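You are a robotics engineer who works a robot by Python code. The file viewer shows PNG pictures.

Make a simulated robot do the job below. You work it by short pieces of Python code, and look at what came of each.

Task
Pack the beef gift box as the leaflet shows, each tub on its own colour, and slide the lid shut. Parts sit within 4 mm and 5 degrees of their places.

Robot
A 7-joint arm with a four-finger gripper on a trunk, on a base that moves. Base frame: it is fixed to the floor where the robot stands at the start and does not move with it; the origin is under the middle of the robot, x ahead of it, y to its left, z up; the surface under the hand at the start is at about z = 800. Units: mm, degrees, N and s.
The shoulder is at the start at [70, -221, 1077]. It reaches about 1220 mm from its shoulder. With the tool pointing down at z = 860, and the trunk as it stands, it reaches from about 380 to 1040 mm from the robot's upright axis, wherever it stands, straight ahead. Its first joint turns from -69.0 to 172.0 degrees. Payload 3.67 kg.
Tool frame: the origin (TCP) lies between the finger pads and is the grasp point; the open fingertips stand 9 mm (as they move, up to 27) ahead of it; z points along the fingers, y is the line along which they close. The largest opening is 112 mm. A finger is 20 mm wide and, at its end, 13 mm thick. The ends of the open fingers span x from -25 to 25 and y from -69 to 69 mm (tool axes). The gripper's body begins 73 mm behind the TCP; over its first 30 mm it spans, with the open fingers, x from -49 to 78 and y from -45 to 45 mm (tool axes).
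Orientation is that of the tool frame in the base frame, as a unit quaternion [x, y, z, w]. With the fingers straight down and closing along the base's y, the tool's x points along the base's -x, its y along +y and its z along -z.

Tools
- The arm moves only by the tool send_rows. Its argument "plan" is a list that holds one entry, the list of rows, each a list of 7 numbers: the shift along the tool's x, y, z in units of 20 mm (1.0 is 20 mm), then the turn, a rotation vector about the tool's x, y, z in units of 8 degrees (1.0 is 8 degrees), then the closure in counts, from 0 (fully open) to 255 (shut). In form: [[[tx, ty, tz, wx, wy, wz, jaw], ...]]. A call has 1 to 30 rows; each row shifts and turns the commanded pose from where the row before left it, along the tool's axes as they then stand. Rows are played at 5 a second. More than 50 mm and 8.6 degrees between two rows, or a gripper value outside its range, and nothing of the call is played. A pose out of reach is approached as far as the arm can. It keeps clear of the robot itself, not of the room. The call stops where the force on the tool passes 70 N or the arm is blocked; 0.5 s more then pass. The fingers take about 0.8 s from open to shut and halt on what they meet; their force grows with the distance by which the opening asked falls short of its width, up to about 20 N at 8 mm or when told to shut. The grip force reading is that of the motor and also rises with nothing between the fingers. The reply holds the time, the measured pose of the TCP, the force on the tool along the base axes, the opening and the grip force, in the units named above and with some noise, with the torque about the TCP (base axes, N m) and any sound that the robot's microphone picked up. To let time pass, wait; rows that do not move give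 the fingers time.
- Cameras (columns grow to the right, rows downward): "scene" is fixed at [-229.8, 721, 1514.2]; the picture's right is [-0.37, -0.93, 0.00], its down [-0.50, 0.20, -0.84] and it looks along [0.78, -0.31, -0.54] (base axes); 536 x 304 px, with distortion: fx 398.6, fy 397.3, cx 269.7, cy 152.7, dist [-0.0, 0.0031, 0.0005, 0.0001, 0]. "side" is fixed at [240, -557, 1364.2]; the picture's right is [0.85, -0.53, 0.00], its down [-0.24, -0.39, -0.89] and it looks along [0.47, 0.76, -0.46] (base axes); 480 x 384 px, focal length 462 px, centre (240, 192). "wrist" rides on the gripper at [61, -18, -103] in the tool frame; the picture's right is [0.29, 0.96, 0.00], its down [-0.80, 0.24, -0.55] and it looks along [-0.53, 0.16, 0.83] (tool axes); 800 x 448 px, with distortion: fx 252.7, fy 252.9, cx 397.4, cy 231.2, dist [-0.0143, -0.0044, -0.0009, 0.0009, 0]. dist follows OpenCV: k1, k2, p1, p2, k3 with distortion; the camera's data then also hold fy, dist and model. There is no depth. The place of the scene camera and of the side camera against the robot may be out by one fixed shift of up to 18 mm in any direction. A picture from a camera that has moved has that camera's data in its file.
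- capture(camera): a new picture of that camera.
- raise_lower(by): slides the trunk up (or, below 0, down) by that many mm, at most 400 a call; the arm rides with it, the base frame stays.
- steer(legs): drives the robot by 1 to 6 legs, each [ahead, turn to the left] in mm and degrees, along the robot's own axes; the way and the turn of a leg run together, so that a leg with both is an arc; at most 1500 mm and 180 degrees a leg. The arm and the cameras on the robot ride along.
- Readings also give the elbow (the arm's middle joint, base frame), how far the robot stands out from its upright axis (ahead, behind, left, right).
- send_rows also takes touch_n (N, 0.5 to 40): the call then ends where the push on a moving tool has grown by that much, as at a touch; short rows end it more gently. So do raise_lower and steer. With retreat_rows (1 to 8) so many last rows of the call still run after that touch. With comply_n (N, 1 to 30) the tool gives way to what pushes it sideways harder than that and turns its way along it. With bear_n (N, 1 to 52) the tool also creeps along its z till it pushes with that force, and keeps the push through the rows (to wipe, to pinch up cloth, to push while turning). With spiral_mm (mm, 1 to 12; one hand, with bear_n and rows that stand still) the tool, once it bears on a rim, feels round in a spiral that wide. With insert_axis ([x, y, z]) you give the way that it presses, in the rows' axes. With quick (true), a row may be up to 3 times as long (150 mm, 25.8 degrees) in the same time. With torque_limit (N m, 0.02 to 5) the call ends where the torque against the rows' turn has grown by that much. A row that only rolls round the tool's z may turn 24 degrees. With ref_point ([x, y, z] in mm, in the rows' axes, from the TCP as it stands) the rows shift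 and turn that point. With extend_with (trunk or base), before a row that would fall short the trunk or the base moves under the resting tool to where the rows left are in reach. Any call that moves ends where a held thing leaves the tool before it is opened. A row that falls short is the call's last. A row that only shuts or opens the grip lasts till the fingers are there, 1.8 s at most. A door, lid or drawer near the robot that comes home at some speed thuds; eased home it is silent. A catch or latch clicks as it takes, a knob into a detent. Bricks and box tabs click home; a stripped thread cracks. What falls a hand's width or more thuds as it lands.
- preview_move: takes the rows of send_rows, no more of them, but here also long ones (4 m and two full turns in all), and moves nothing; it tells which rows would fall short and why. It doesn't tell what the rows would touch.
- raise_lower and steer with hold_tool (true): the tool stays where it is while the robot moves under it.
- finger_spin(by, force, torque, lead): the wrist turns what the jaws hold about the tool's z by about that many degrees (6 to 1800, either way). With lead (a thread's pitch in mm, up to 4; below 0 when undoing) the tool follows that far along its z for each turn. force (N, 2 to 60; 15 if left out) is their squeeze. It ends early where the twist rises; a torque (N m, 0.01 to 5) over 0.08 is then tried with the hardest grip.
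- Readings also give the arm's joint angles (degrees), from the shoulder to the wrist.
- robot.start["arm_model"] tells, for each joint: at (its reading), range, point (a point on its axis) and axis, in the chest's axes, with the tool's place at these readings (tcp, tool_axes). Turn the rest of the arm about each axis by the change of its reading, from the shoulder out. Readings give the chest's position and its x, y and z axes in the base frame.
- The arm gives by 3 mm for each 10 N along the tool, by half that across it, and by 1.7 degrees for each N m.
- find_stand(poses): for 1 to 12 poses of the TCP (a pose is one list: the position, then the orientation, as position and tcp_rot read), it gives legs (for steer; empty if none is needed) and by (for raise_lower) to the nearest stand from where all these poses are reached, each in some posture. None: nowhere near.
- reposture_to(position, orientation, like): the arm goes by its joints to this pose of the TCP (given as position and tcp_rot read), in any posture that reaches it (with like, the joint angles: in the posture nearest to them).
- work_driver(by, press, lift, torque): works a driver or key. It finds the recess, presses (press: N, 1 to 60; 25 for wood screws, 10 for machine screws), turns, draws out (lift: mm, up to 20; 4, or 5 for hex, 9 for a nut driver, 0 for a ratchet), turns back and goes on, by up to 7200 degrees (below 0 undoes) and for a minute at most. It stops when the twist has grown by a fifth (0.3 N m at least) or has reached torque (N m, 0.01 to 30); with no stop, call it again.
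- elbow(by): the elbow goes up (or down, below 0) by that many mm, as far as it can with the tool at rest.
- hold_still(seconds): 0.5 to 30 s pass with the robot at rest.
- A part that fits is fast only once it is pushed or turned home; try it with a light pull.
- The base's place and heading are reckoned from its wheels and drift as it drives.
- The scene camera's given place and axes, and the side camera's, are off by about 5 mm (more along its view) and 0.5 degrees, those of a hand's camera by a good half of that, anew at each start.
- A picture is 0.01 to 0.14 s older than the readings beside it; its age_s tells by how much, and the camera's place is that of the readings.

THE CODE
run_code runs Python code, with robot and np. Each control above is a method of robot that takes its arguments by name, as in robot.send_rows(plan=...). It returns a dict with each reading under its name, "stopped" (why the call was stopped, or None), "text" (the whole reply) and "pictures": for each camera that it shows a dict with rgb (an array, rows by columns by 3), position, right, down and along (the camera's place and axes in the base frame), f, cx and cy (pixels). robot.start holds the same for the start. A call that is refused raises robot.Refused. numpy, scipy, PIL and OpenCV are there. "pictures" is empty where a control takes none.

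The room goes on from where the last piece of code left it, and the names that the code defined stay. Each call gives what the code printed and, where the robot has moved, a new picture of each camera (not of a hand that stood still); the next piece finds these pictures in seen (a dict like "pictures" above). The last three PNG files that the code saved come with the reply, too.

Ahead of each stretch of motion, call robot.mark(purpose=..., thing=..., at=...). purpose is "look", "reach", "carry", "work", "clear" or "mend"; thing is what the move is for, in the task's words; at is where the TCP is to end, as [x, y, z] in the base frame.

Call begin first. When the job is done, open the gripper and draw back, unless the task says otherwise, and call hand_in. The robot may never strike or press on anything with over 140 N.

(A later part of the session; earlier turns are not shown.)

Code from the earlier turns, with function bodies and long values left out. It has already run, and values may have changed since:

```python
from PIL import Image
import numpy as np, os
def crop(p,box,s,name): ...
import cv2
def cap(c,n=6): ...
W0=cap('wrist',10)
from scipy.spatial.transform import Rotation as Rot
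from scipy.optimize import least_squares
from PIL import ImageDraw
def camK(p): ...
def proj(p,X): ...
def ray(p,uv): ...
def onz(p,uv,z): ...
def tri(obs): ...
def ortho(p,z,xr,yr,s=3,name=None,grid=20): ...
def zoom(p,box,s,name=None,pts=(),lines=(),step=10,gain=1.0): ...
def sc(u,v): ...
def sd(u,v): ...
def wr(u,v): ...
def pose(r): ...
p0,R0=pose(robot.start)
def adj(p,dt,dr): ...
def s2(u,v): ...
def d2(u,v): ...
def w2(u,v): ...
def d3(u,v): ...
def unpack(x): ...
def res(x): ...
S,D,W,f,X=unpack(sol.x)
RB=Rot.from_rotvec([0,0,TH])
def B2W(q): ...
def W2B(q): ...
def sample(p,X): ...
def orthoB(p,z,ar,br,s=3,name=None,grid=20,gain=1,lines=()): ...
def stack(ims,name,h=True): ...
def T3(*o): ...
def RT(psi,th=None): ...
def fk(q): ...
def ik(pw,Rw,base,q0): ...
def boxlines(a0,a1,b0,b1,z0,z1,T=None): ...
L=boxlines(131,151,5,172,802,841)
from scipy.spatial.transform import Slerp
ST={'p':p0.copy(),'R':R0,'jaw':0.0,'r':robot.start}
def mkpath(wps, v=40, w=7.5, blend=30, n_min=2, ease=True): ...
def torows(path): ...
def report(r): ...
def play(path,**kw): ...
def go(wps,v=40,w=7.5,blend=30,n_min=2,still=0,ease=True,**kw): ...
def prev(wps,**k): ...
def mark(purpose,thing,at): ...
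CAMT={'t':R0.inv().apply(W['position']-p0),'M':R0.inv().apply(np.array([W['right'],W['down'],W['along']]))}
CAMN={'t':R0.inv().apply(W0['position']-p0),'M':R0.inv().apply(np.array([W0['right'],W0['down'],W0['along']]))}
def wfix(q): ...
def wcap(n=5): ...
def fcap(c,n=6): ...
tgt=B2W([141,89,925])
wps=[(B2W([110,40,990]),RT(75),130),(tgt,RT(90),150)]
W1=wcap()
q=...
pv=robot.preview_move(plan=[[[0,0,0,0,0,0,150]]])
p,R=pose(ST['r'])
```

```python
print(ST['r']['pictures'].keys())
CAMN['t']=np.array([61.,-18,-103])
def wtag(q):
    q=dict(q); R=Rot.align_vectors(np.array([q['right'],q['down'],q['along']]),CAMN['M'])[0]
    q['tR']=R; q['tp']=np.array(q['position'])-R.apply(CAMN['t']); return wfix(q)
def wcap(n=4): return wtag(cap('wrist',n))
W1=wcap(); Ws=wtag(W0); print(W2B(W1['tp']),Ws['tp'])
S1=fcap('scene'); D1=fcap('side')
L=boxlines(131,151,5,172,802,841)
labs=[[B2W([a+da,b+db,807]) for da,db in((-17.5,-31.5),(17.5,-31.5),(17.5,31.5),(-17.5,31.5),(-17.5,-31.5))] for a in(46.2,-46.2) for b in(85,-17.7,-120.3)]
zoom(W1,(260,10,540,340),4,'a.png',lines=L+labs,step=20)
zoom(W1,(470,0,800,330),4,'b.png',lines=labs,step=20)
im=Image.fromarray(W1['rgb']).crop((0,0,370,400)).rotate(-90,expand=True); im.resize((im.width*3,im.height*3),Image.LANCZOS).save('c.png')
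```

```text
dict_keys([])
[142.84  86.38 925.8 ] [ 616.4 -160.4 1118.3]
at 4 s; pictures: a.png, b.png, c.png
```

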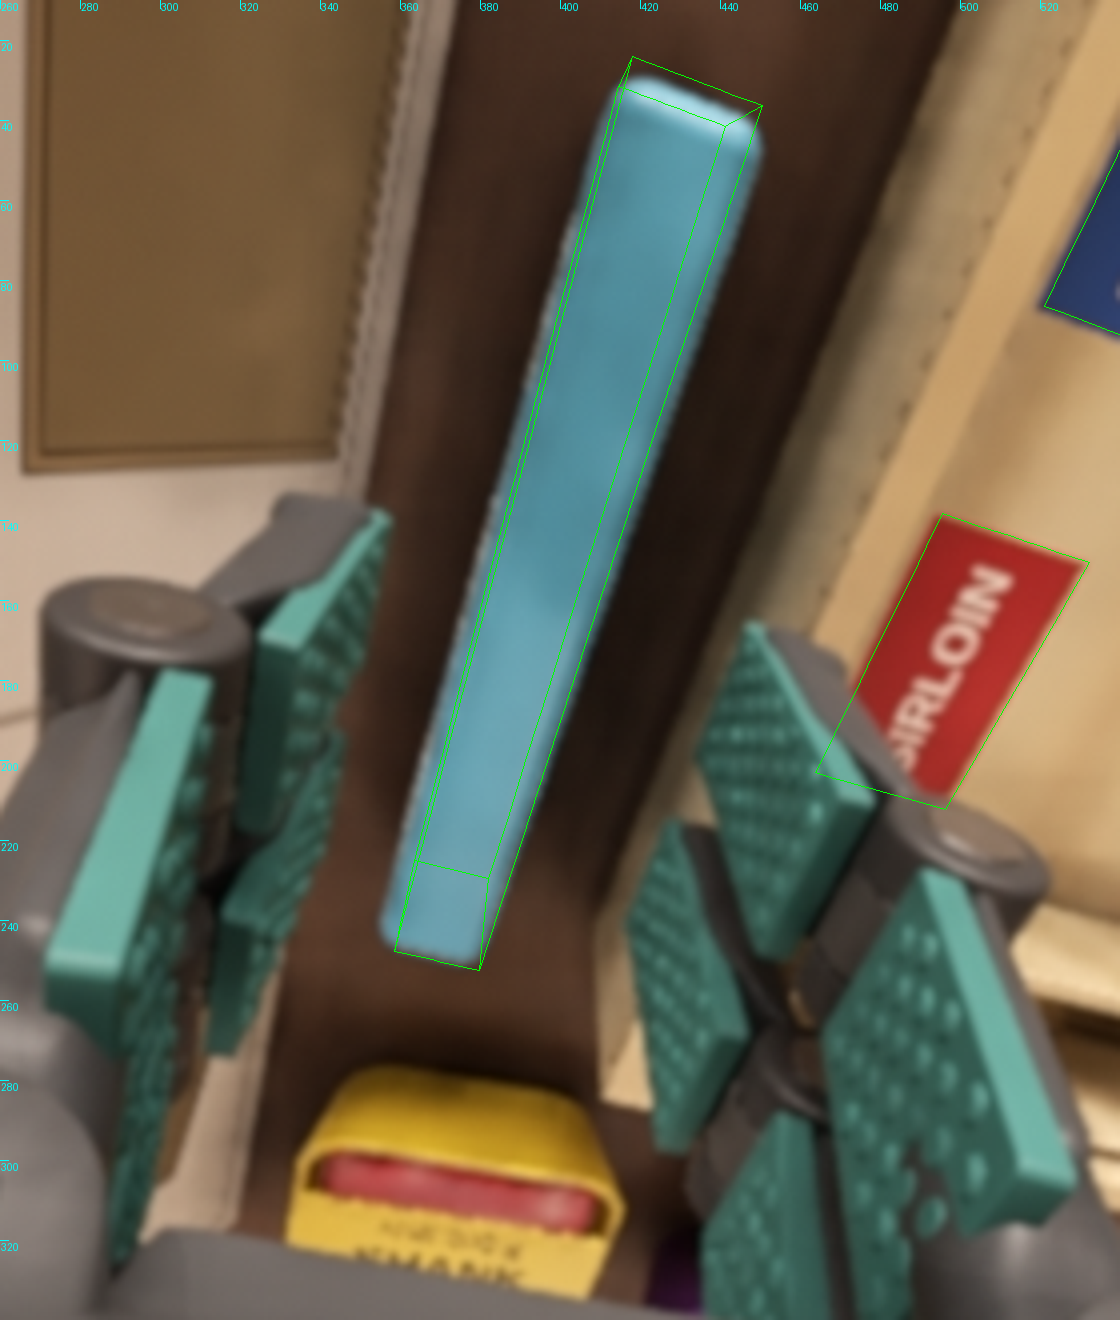

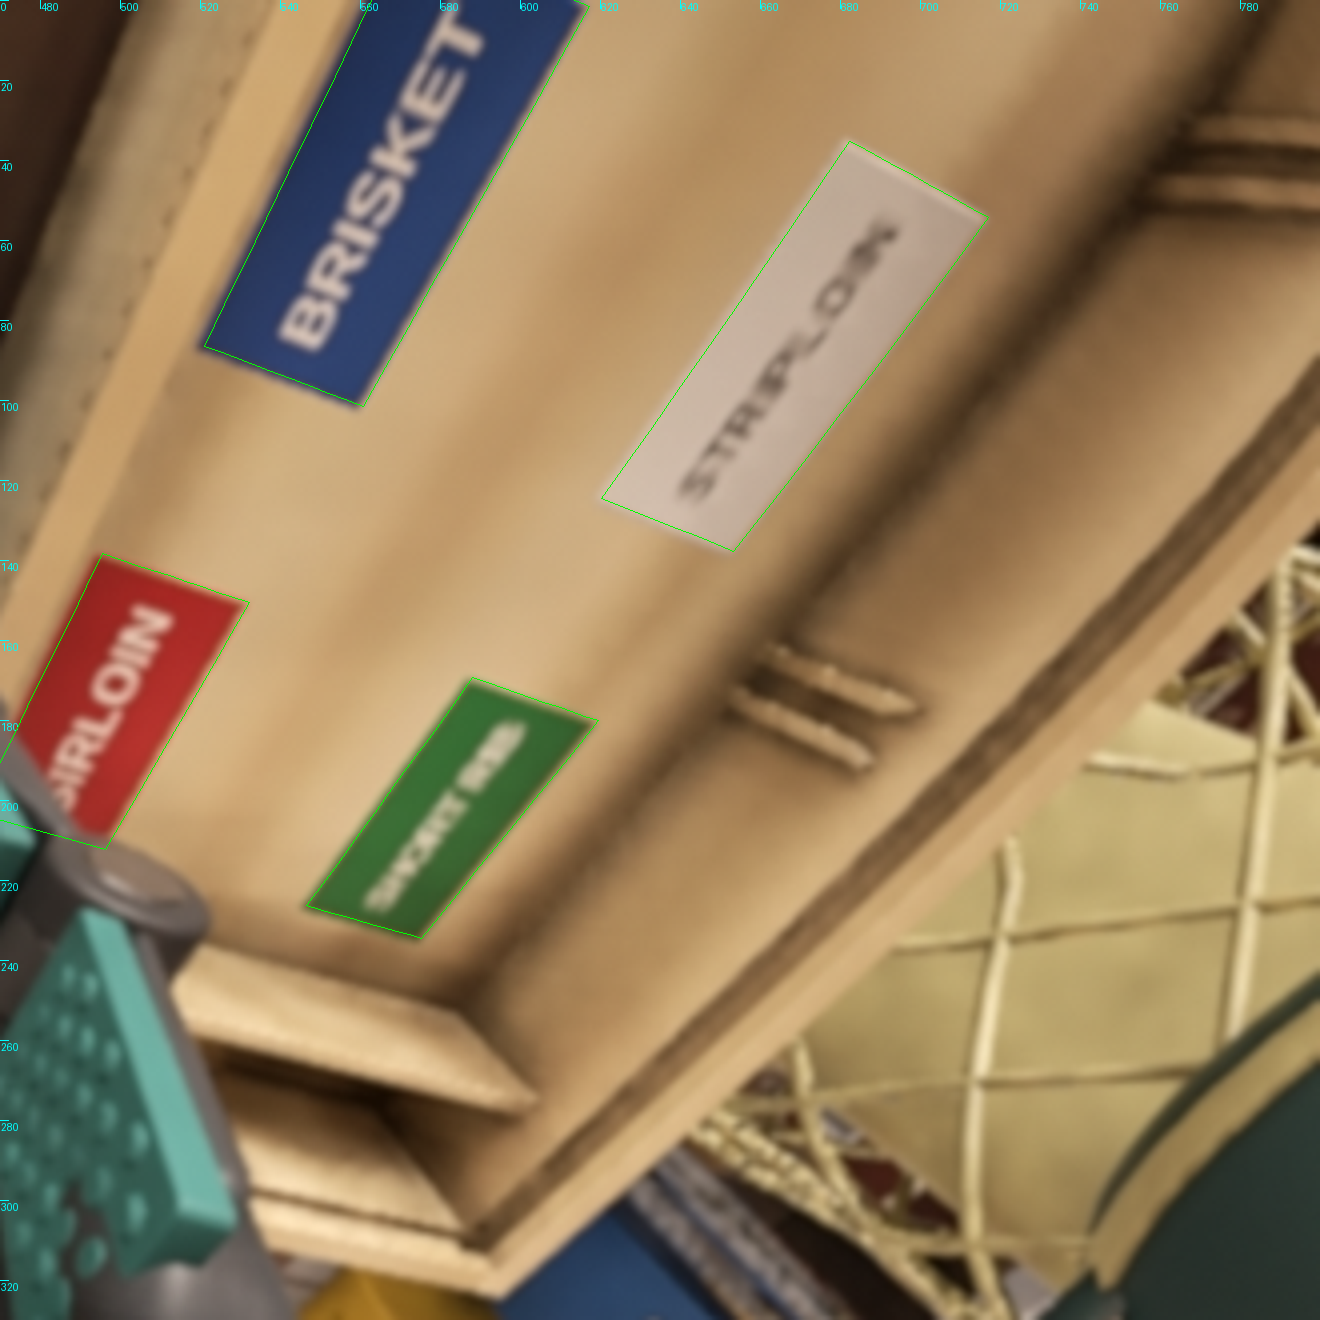

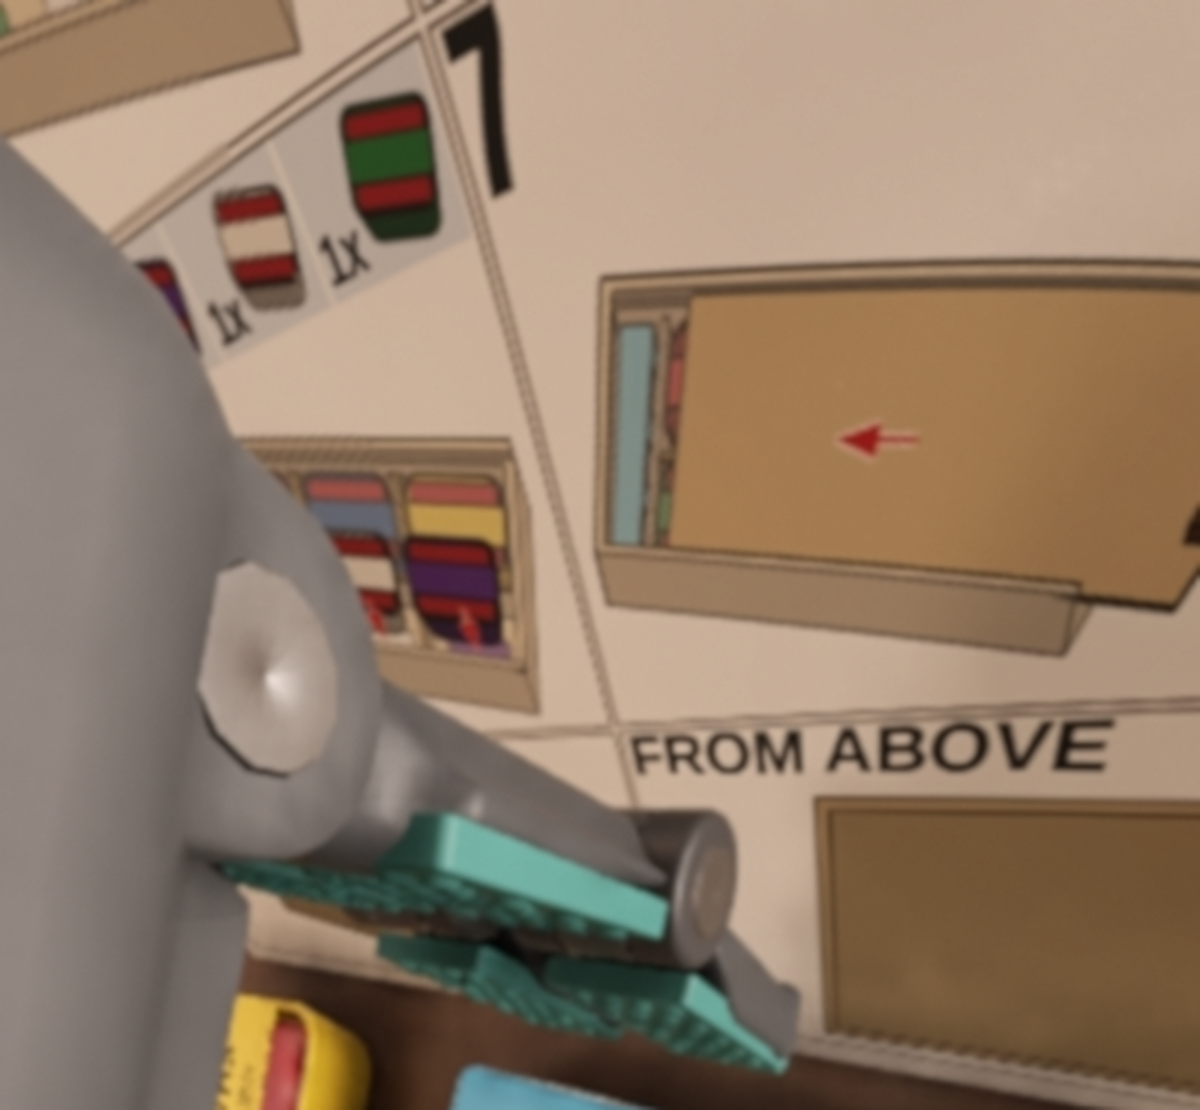

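```python
def planeview(p,f,ur,vr,s,name=None,grid=10,gain=1,lines=()):
    # f(u,v)->world ; u grows to the right, v upward
    H=int((vr[1]-vr[0])*s);Wd=int(abs(ur[1]-ur[0])*s); sg=np.sign(ur[1]-ur[0])
    u=ur[0]+sg*(np.arange(Wd)+.5)/s; v=vr[1]-(np.arange(H)+.5)/s
    V,U=np.meshgrid(v,u,indexing='ij'); X=f(U.ravel(),V.ravel()).reshape(H,Wd,3)
    im=Image.fromarray(np.clip(sample(p,X)*float(gain),0,255).astype(np.uint8)); d=ImageDraw.Draw(im)
    gu=np.arange(np.ceil(min(ur)/grid)*grid,max(ur),grid); gv=np.arange(np.ceil(vr[0]/grid)*grid,vr[1],grid)
    for y in gv:
        d.text((2,(vr[1]-y)*s-5),str(int(y)),fill=(0,255,255))
        for x in gu:
            a,b=(x-ur[0])*sg*s,(vr[1]-y)*s; d.line([a-2,b,a+2,b],fill=(0,255,255)); d.line([a,b-2,a,b+2],fill=(0,255,255))
    for x in gu: d.text(((x-ur[0])*sg*s-8,2),str(int(x)),fill=(0,255,255))
    for L in lines: d.line([((q[0]-ur[0])*sg*s,(vr[1]-q[1])*s) for q in L],fill=(0,255,0))
    if name: im.save(name)
    return im
def wallA(a): return lambda u,v: B2W(np.c_[np.full_like(u,a),u,v])
def wallB(b): return lambda u,v: B2W(np.c_[u,np.full_like(u,b),v])
planeview(W1,wallA(-90.5),(190,-95),(795,880),5.2,'a.png')
def ontoB(p,uv,axis,val):
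    t,v=ray(p,uv); t=W2B(t); v=RB.inv().apply(v); return t+v*(val-t[axis])/v[axis]
# fingertips at width 46
f1={'+y':[(447.3,165.5),(434,198.5),(427.5,215),(416.5,241)],'-y':[(357.5,139.5),(348,180)]}
def toolray(uv):
    q={'f':W0['f'],'fy':W0['fy'],'cx':W0['cx'],'cy':W0['cy'],'dist':W0['dist'],'position':CAMT['t'],'right':CAMT['M'][0],'down':CAMT['M'][1],'along':CAMT['M'][2]}
    return q if uv is None else ray(q,uv)
for k,vv in f1.items():
    for uv,x in zip(vv,(25,5,-5,-25)):
        t,v=toolray(uv); print(k,x,'on x',t+v*(x-t[0])/v[0], 'on y',t+v*((23 if k=='+y' else -23)-t[1])/v[1])
orthoB(W1,838,(110,175),(-10,190),7,'b.png',grid=10)
stack([planeview(p,wallA(90.5),(190,-190),(795,880),3.8) for p in (S,D,Ws)],'c.png',h=False)
```

```text
+y 25 on x [25.   23.55 26.85] on y [25.52 23.   24.94]
+y 5 on x [ 5.   24.1  28.17] on y [ 6.62 23.   24.37]
+y -5 on x [-5.   23.71 26.21] on y [-3.75 23.   23.77]
+y -25 on x [-25.    23.95  27.48] on y [-22.82  23.    24.2 ]
-y 25 on x [ 25.   -23.14  25.67] on y [ 25.48 -23.    23.93]
-y 5 on x [  5.   -23.49  21.93] on y [  7.55 -23.    16.23]
at 4 s; pictures: a.png, b.png, c.png
```

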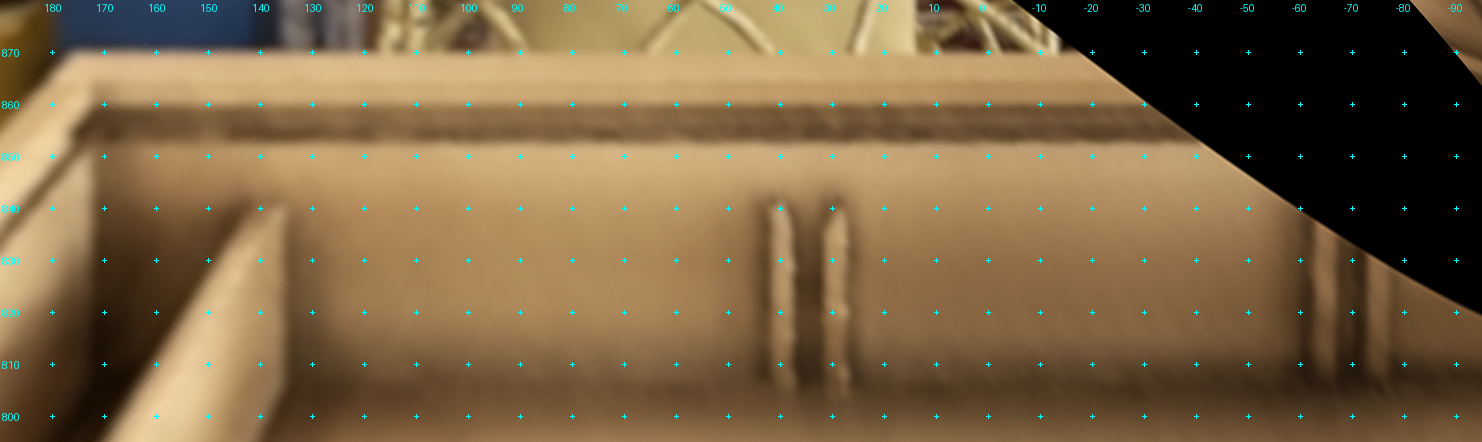

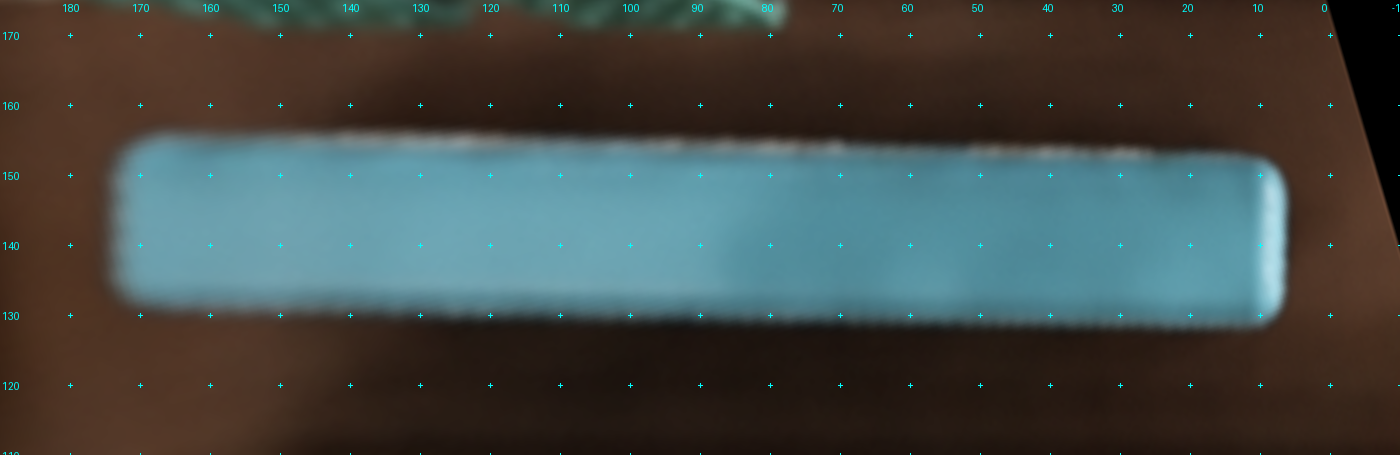

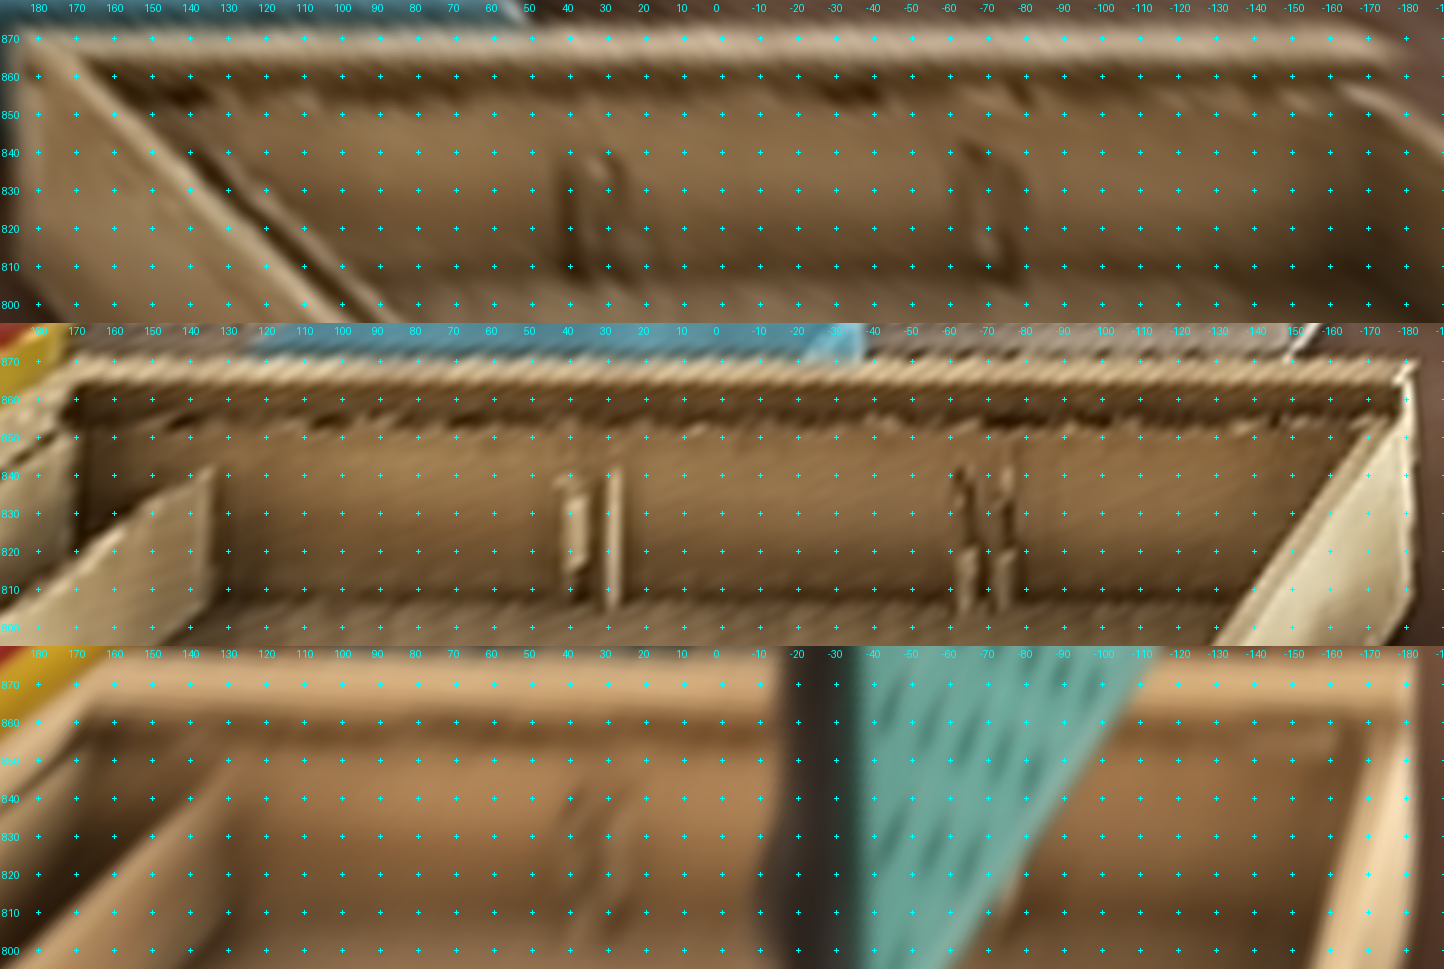

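```python
def jaw(wd): return float(np.clip(round(255*(1-wd/112)),0,255))
def actual(show=True):
    q=wtag(robot.capture(camera='wrist')['pictures']['wrist'])
    e=np.degrees(RB.inv().apply((q['tR']*RT(0).inv()).as_rotvec()))
    zax=RB.inv().apply(q['tR'].apply([0,0,1])); yax=RB.inv().apply(q['tR'].apply([0,1,0]))
    if show: print('ACT B',W2B(q['tp']),'psi %.2f'%np.degrees(np.arctan2(-yax[0],yax[1])),'z lean(a,b) deg',np.degrees(zax[:2]),'vs cmd',RB.inv().apply(q['tp']-ST['p']),np.degrees(RB.inv().apply((q['tR']*ST['R'].inv()).as_rotvec())))
    return q['tp'],q['tR']
def sync(): ST['p'],ST['R']=actual(False)
def grip(j,n=1,**kw): return play([(ST['p'],ST['R'],float(j))]*n,**kw)
actual(); sync()
tgt=B2W([142.2,90,858.5])
mark('reach','ice pack',tgt)
r=go([(B2W([142.2,90,890]),RT(88.85),jaw(40)),(tgt,RT(88.85),jaw(40))],v=18,blend=10)
actual()
W2=wcap(); zoom(W2,(260,0,560,340),4,'a.png',step=20,lines=boxlines(130.2,154.2,6.5,173.5,802,839))
```

```text
ACT B [142.84  86.38 925.8 ] psi 90.03 z lean(a,b) deg [0.31 0.09] vs cmd [ 1.84 -2.62  0.8 ] [ 0.09 -0.31  0.03]
t 5.6 B [136.16  91.74 866.7 ] err [-6.04  1.74  8.2 ] rot [-0.15  1.01 -0.02] F [-6.13 -2.76 20.5 ] T [-0.1   0.55  0.02] w 43.1 ff 4.8 stop None
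    joint angles: [126.0, -12.6, 43.7, 83.2, -34.7, -54.1, -47.9] | joints allow a turn about the tool's z of: [40.0, -140.0]
ACT B [138.26  93.   867.62] psi 88.79 z lean(a,b) deg [-1.02  0.01] vs cmd [-3.94  3.    9.12] [ 0.01  1.02 -0.06]
at 6 s; pictures: scene, wrist, side, a.png
```

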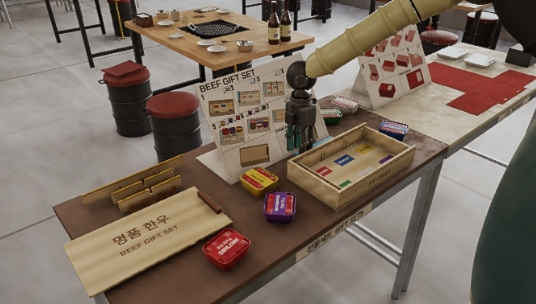

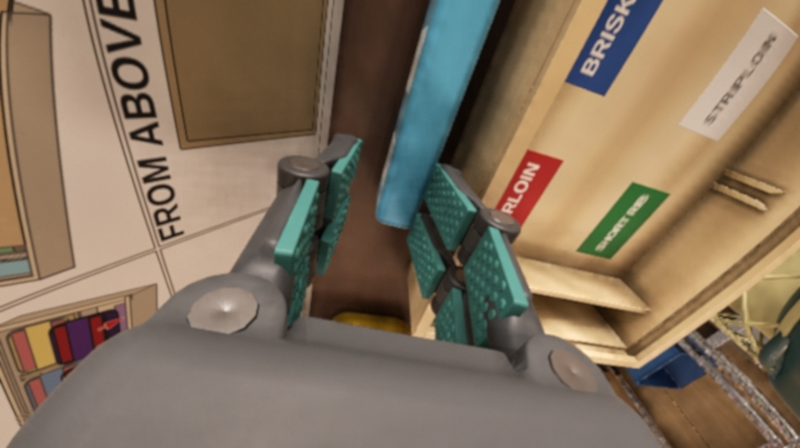

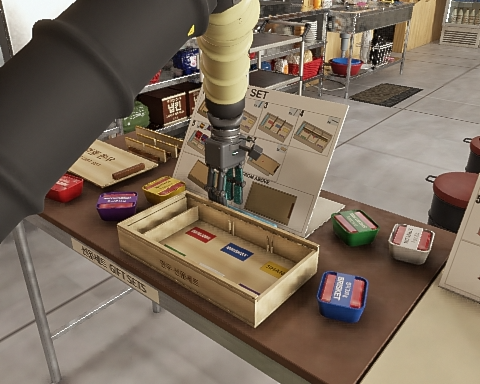

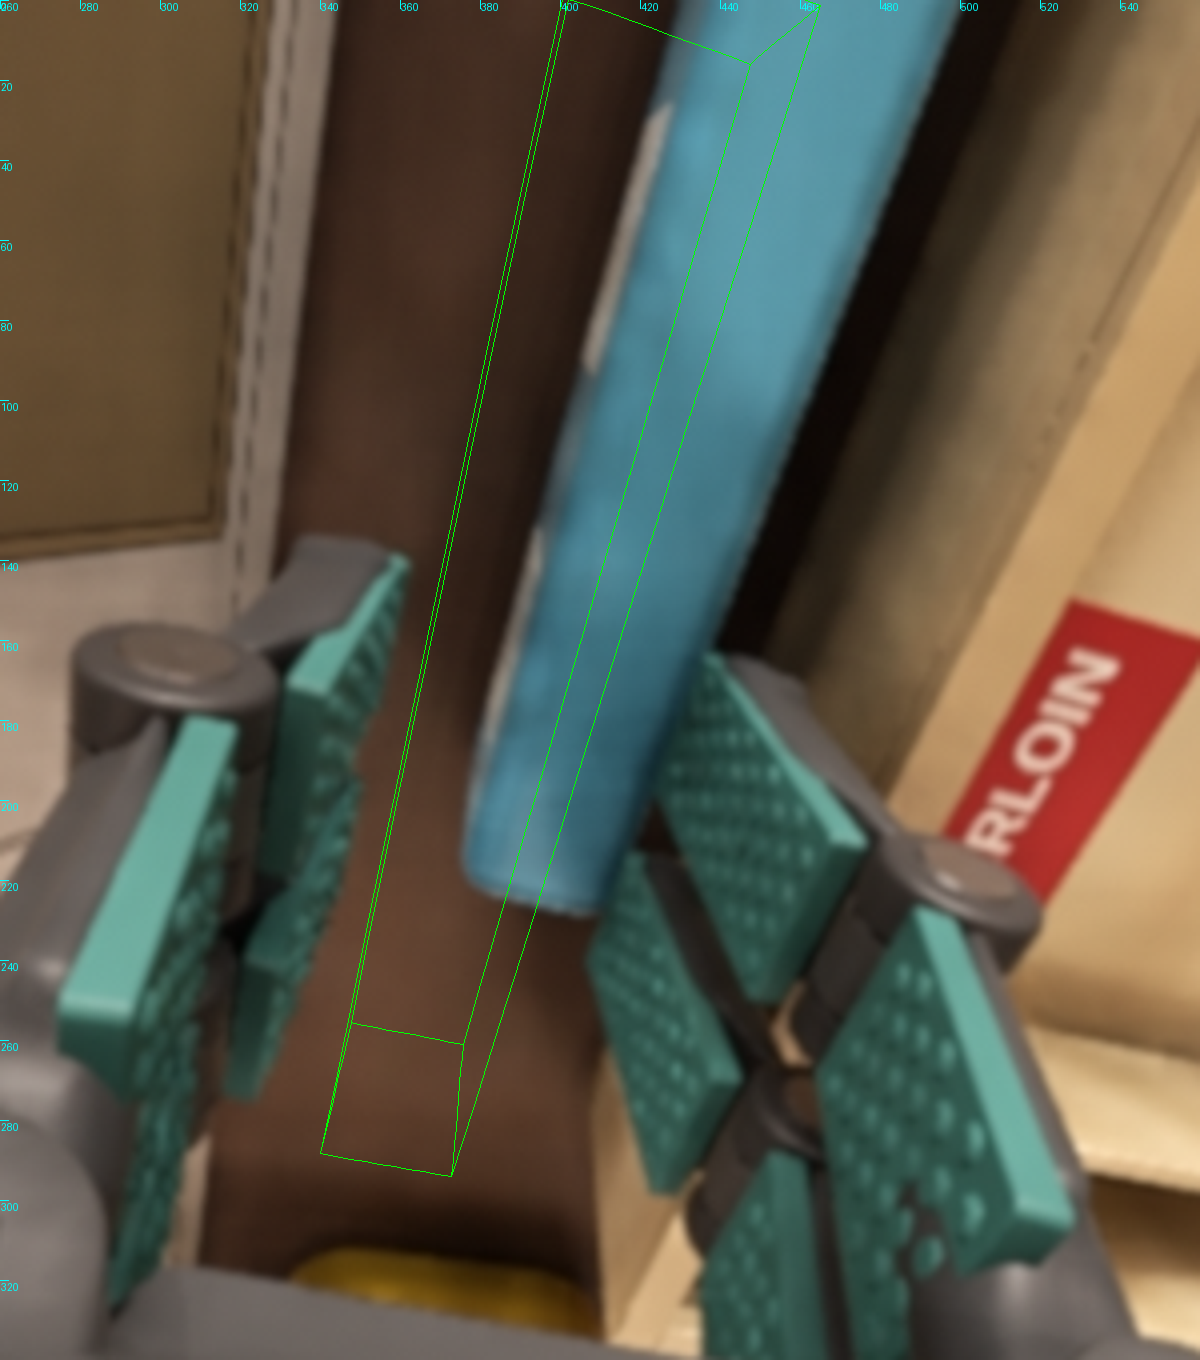

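```python
S2=fcap('scene'); D2=fcap('side')
orthoB(W2,838,(95,175),(-10,190),7,'a.png',grid=10)
stack([zoom(D1,(185,150,305,250),6),zoom(D2,(185,150,305,250),6)],'b.png')
stack([zoom(S1,(255,100,355,190),7,gain=1.3),zoom(S2,(255,100,355,190),7,gain=1.3)],'c.png')
for X_,uv in(([63.7,53.5,807],(260+1072/4,598/4)),): print(ontoB(W2,uv,2,807))
```

```text
[ 57.54  55.01 807.  ]
at 6 s; pictures: a.png, b.png, c.png
```

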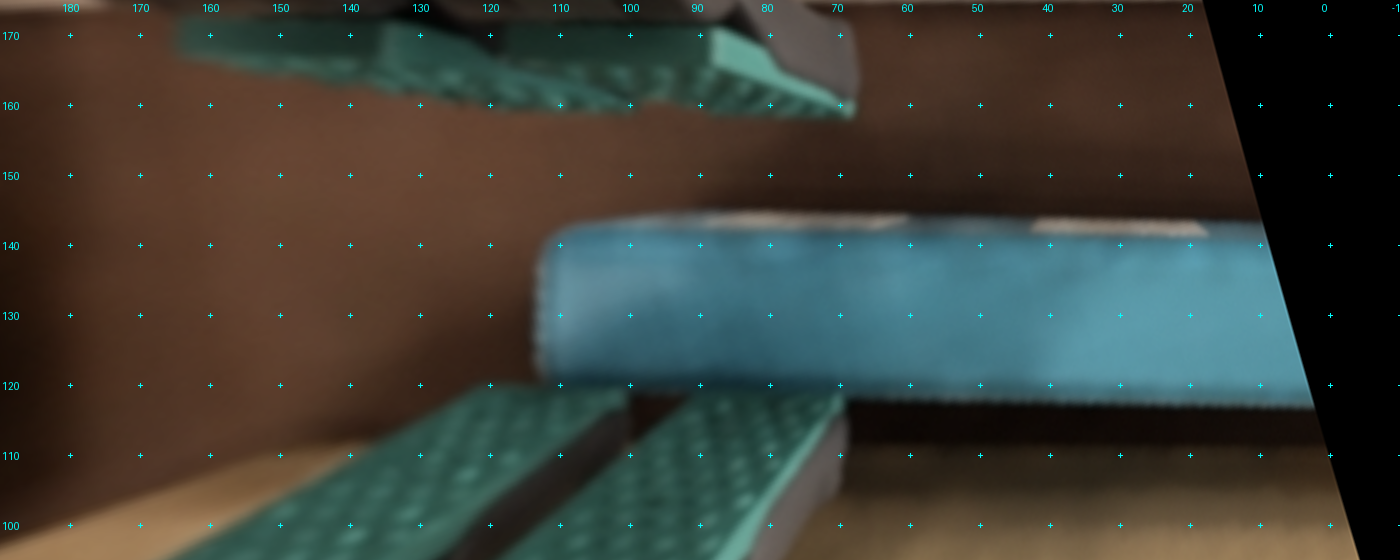

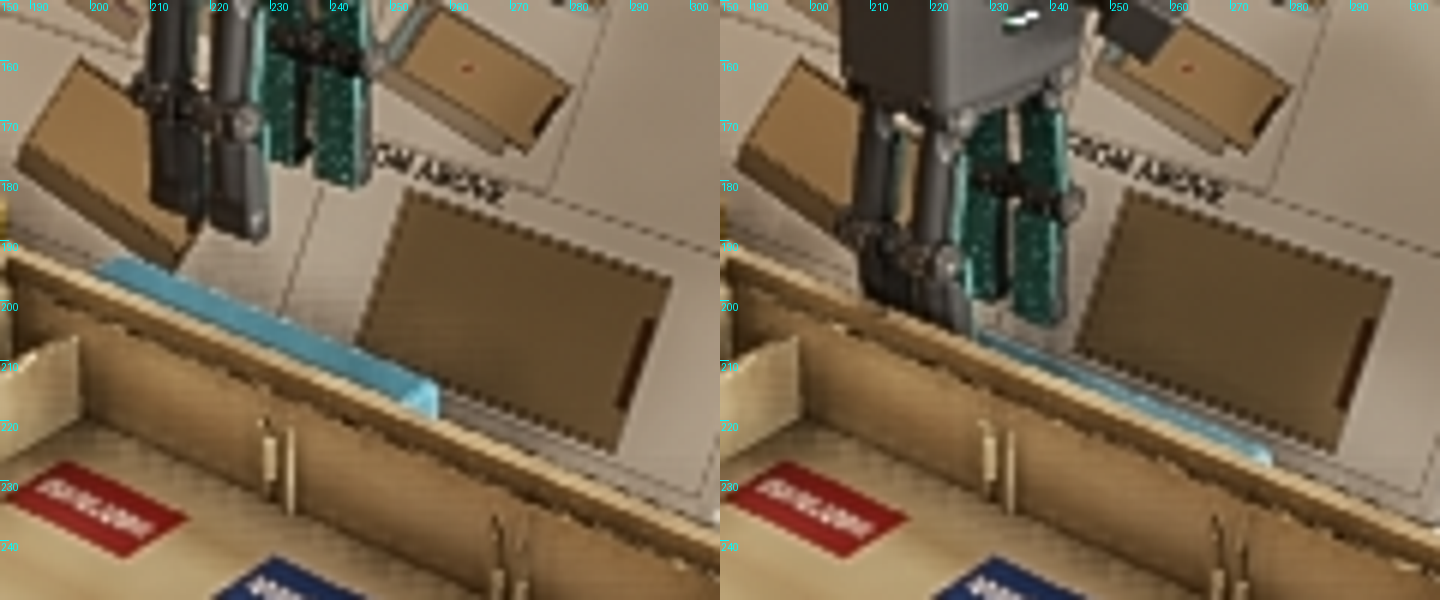

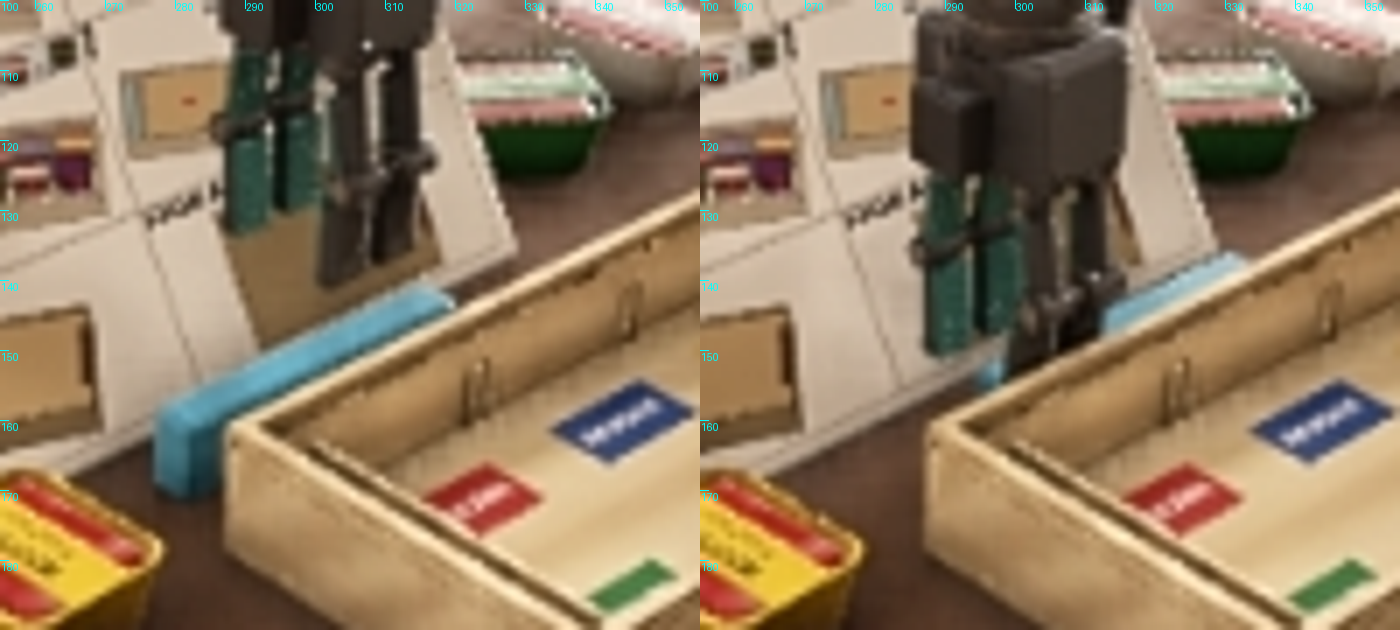

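```python
def edgepts(p,lines,rng=4,step=4,minstr=6,margin=3,mask=None,pol=None):
    # for 3D segments give (segment index, fraction, found uv, normal, strength)
    img=cv2.GaussianBlur(p['rgb'].astype(np.float32),(0,0),0.7); Hh,Ww=img.shape[:2]; out=[]
    for i,(A,Bq) in enumerate(lines):
        A=np.array(A,float);Bq=np.array(Bq,float); K,d,R,t=camK(p)
        fs=np.linspace(0,1,200); Xs=A+np.outer(fs,Bq-A); c=(Xs-t)@R.T
        ok=(c[:,2]>20)&(np.hypot(c[:,0],c[:,1])<1.95*c[:,2])
        if ok.sum()<2: continue
        fs=fs[ok]; uv=proj(p,Xs[ok]); s=np.r_[0,np.cumsum(np.linalg.norm(np.diff(uv,axis=0),axis=1))]
        for ss in np.arange(margin,s[-1]-margin,step):
            f=np.interp(ss,s,fs); u=proj(p,A+f*(Bq-A)); tg=proj(p,A+(f+1e-3)*(Bq-A))-u; tg/=np.linalg.norm(tg); n=np.array([-tg[1],tg[0]])
            if not(rng+2<u[0]<Ww-rng-2 and rng+2<u[1]<Hh-rng-2): continue
            if mask is not None and mask[int(u[1]),int(u[0])]: continue
            ds=np.arange(-rng,rng+.01,.25); G=(u-0.5+ds[:,None,None]*n+np.array([-1,0,1])[None,:,None]*tg).astype(np.float32)
            pr=cv2.remap(img,G[...,0],G[...,1],cv2.INTER_CUBIC).mean(1); gr=np.gradient(pr,.25,axis=0)
            g=np.linalg.norm(gr,axis=1)
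            if pol is not None and pol[i] is not None: g=np.maximum(gr@np.array(pol[i],float)/np.linalg.norm(pol[i]),0)
            k=int(np.argmax(g))
            if k in(0,len(g)-1) or g[k]<minstr: continue
            wv=np.clip(g-0.6*g[k],0,None); a=k;b=k
            while a>0 and wv[a-1]>0:a-=1
            while b<len(g)-1 and wv[b+1]>0:b+=1
            dd=(wv[a:b+1]*ds[a:b+1]).sum()/wv[a:b+1].sum()
            out.append((i,f,u+dd*n,n,g[k]))
    return out
def segs(polys): return [(P[i],P[i+1]) for P in polys for i in range(len(P)-1)]
def fitmodel(ps,model,x0,sig,rngs=(5,3,2),masks=None,minstr=6,pol=None,step=4):
    x=np.array(x0,float); x0=x.copy(); sig=np.array(sig,float)
    for rng in rngs:
        L=model(x); E=[edgepts(p,L,rng,step=step,minstr=minstr,mask=None if masks is None else masks[k],pol=pol) for k,p in enumerate(ps)]
        Ar=[(np.array([e[0] for e in Ek]),np.array([e[1] for e in Ek]),np.array([e[2] for e in Ek]),np.array([e[3] for e in Ek])) for Ek in E]
        def f(x):
            L=np.array(model(x),float); r=[(x-x0)/sig*0.3]
            for p,(i,fr,uv,n) in zip(ps,Ar):
                if len(i): r.append(((proj(p,L[i,0]+fr[:,None]*(L[i,1]-L[i,0]))-uv)*n).sum(1))
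            return np.concatenate(r)
        s=least_squares(f,x,loss='cauchy',f_scale=0.5); x=s.x
    rr=s.fun[len(x):]; print('fit n',len(rr),'med',np.median(abs(rr)).round(2),'inl',(abs(rr)<.7).mean().round(2))
    return x
LAB=[np.array([[a+da,b+db,807] for da,db in((-17.5,-31.5),(17.5,-31.5),(17.5,31.5),(-17.5,31.5),(-17.5,-31.5))]) for a in(46.2,-46.2) for b in(85,-17.7,-120.3)]
def rig(x,P):
    return B2W(Rot.from_rotvec(np.radians(x[3:6])).apply(np.array(P)-[0,0,830])+[0,0,830]+x[:3])
for Wk,x0 in((Ws,0),(W1,0),(W2,-6)):
    print(fitmodel([Wk],lambda x:segs([rig(x,P) for P in LAB]),[x0,1 if x0 else 0,0,0,0,0],[5,5,5,1,1,1]))
tgt=B2W([137,30,885])
mark('mend','ice pack',tgt)
r=go([(B2W([141,88,885]),RT(88.85),jaw(42)),(tgt,RT(88.85),jaw(42))],v=18,blend=10)
actual()
W3=wcap(); print(fitmodel([W3],lambda x:segs([rig(x,P) for P in LAB]),np.zeros(6),[5,5,5,1,1,1],rngs=(8,4,2)))
orthoB(W3,838,(95,175),(-70,130),7,'a.png',grid=10)
```

```text
fit n 152 med 0.12 inl 0.93
[ 0.4  -1.1  -0.64  0.03 -0.12 -0.1 ]
fit n 220 med 0.12 inl 0.88
[ 1.85  0.73  1.62 -0.25 -0.09  0.09]
fit n 126 med 0.13 inl 0.95
[-7.3   2.17 -1.24 -0.32  2.1   0.  ]
t 7.5 B [134.34  31.17 883.6 ] err [-2.66  1.17 -1.4 ] rot [-0.1   0.35 -0.02] F [-0.44  0.57 -0.2 ] T [0.02 0.03 0.02] w 42.0 ff 0.1 stop None
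    joint angles: [128.1, -7.2, 42.6, 87.5, -36.6, -53.1, -49.7] | joints allow a turn about the tool's z of: [60.0, -140.0]
ACT B [136.12  31.37 883.25] psi 88.72 z lean(a,b) deg [-0.28 -0.03] vs cmd [-0.88  1.37 -1.75] [-0.03  0.28 -0.13]
fit n 220 med 0.19 inl 0.87
[-1.97 -0.68 -2.6   0.06  0.29  0.09]
at 8 s; pictures: scene, wrist, side, a.png
```

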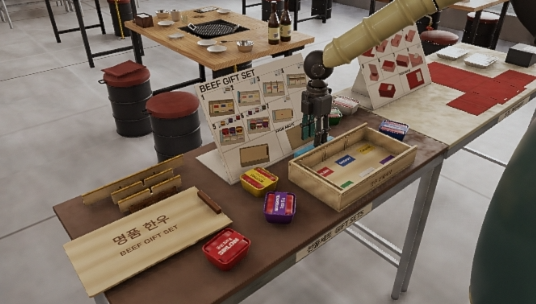

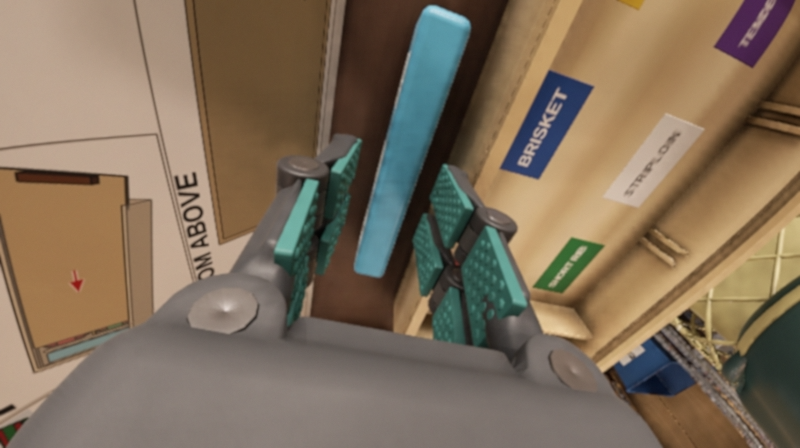

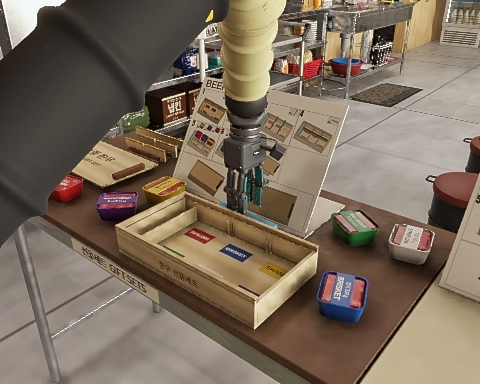

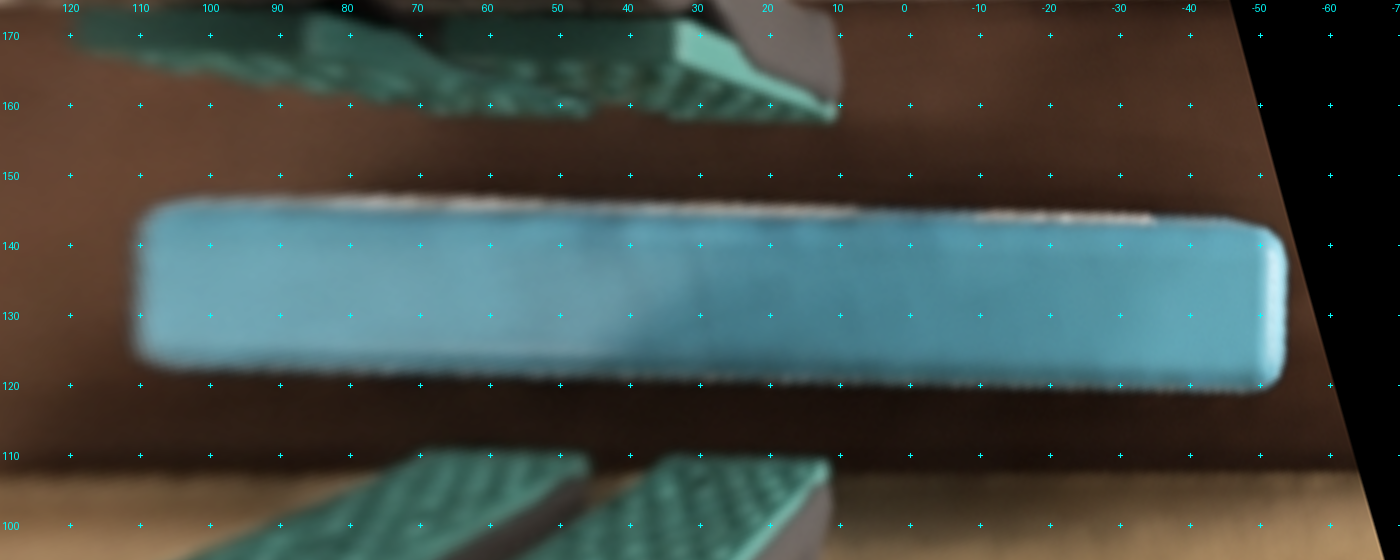

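```python
S3=fcap('scene'); D3=fcap('side')
def rig2(x,P): return rig([x[0],x[1],0,0,0,x[2]],P)
TOP=[np.array([[-98,179,864.6],[98,179,864.6],[98,-179,864.6]]),np.array([[-98,179,864.6],[-98,-179,864.6]])]
for ps in((S,D),(S1,D1),(S2,D2),(S3,D3)):
    print(fitmodel(ps,lambda x:segs([rig2(x,P) for P in LAB[:3]]),np.zeros(3),[5,5,2],rngs=(3,2,2),step=2))
def diff(a,b): return Image.fromarray(np.clip(128+2*(a['rgb'].astype(int)-b['rgb'].astype(int)),0,255).astype(np.uint8))
stack([diff(D3,D2).crop((100,160,340,340)).resize((720,540)),diff(D2,D1).crop((100,160,340,340)).resize((720,540))],'a.png')
stack([diff(S3,S2).crop((240,90,440,230)).resize((720,504)),diff(S2,S1).crop((240,90,440,230)).resize((720,504))],'b.png')
```

```text
fit n 119 med 0.11 inl 0.91
[-0.38  0.2  -0.25]
fit n 120 med 0.1 inl 0.91
[-0.4   0.25 -0.27]
fit n 117 med 0.11 inl 0.91
[-0.38  0.18 -0.24]
fit n 121 med 0.1 inl 0.93
[-4.44 -0.81  0.08]
at 8 s; pictures: a.png, b.png
```

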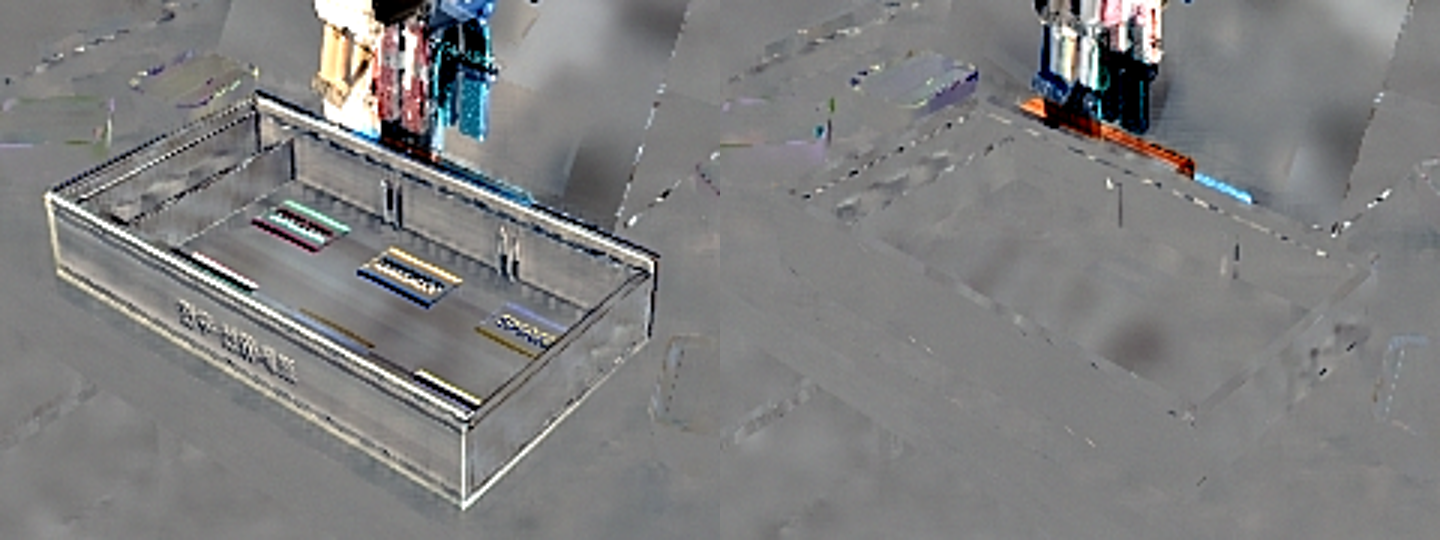

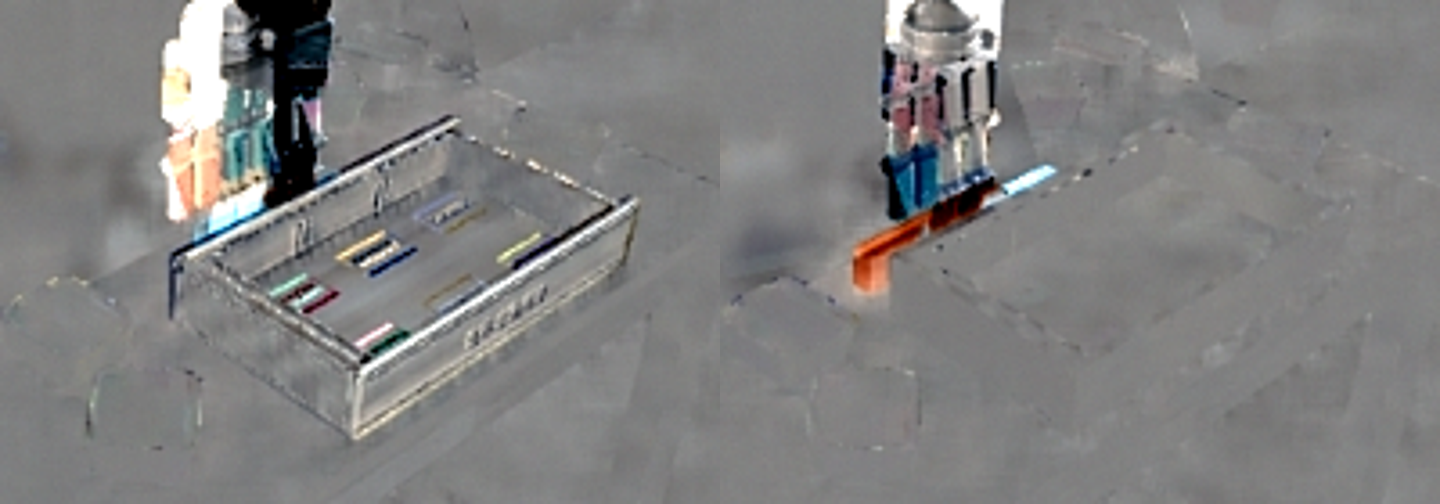

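```python
def tipz(wd): return 27-18*(max(wd-18,0)/94)**2.1
def fingerlines(p,R,wd):
    L=[];tz=tipz(wd)
    for sy in(1,-1):
        for x0,x1 in((5,25),(-25,-5)):
            L.append([p+R.apply([x,sy*wd/2,z]) for x,z in((x0,tz),(x1,tz),(x1,tz-36),(x0,tz-36),(x0,tz))])
    return L
stack([zoom(Dk,(200,150,260,215),8,lines=fingerlines(Wk['tp'],Wk['tR'],wd)) for Dk,Wk,wd in((D1,W1,46),(D2,W2,43),(D3,W3,42))],'a.png')
stack([zoom(Sk,(278,110,338,165),8,lines=fingerlines(Wk['tp'],Wk['tR'],wd),gain=1.6) for Sk,Wk,wd in((S1,W1,46),(S2,W2,43),(S3,W3,42))],'b.png')
```

```text
at 8 s; pictures: a.png, b.png
```

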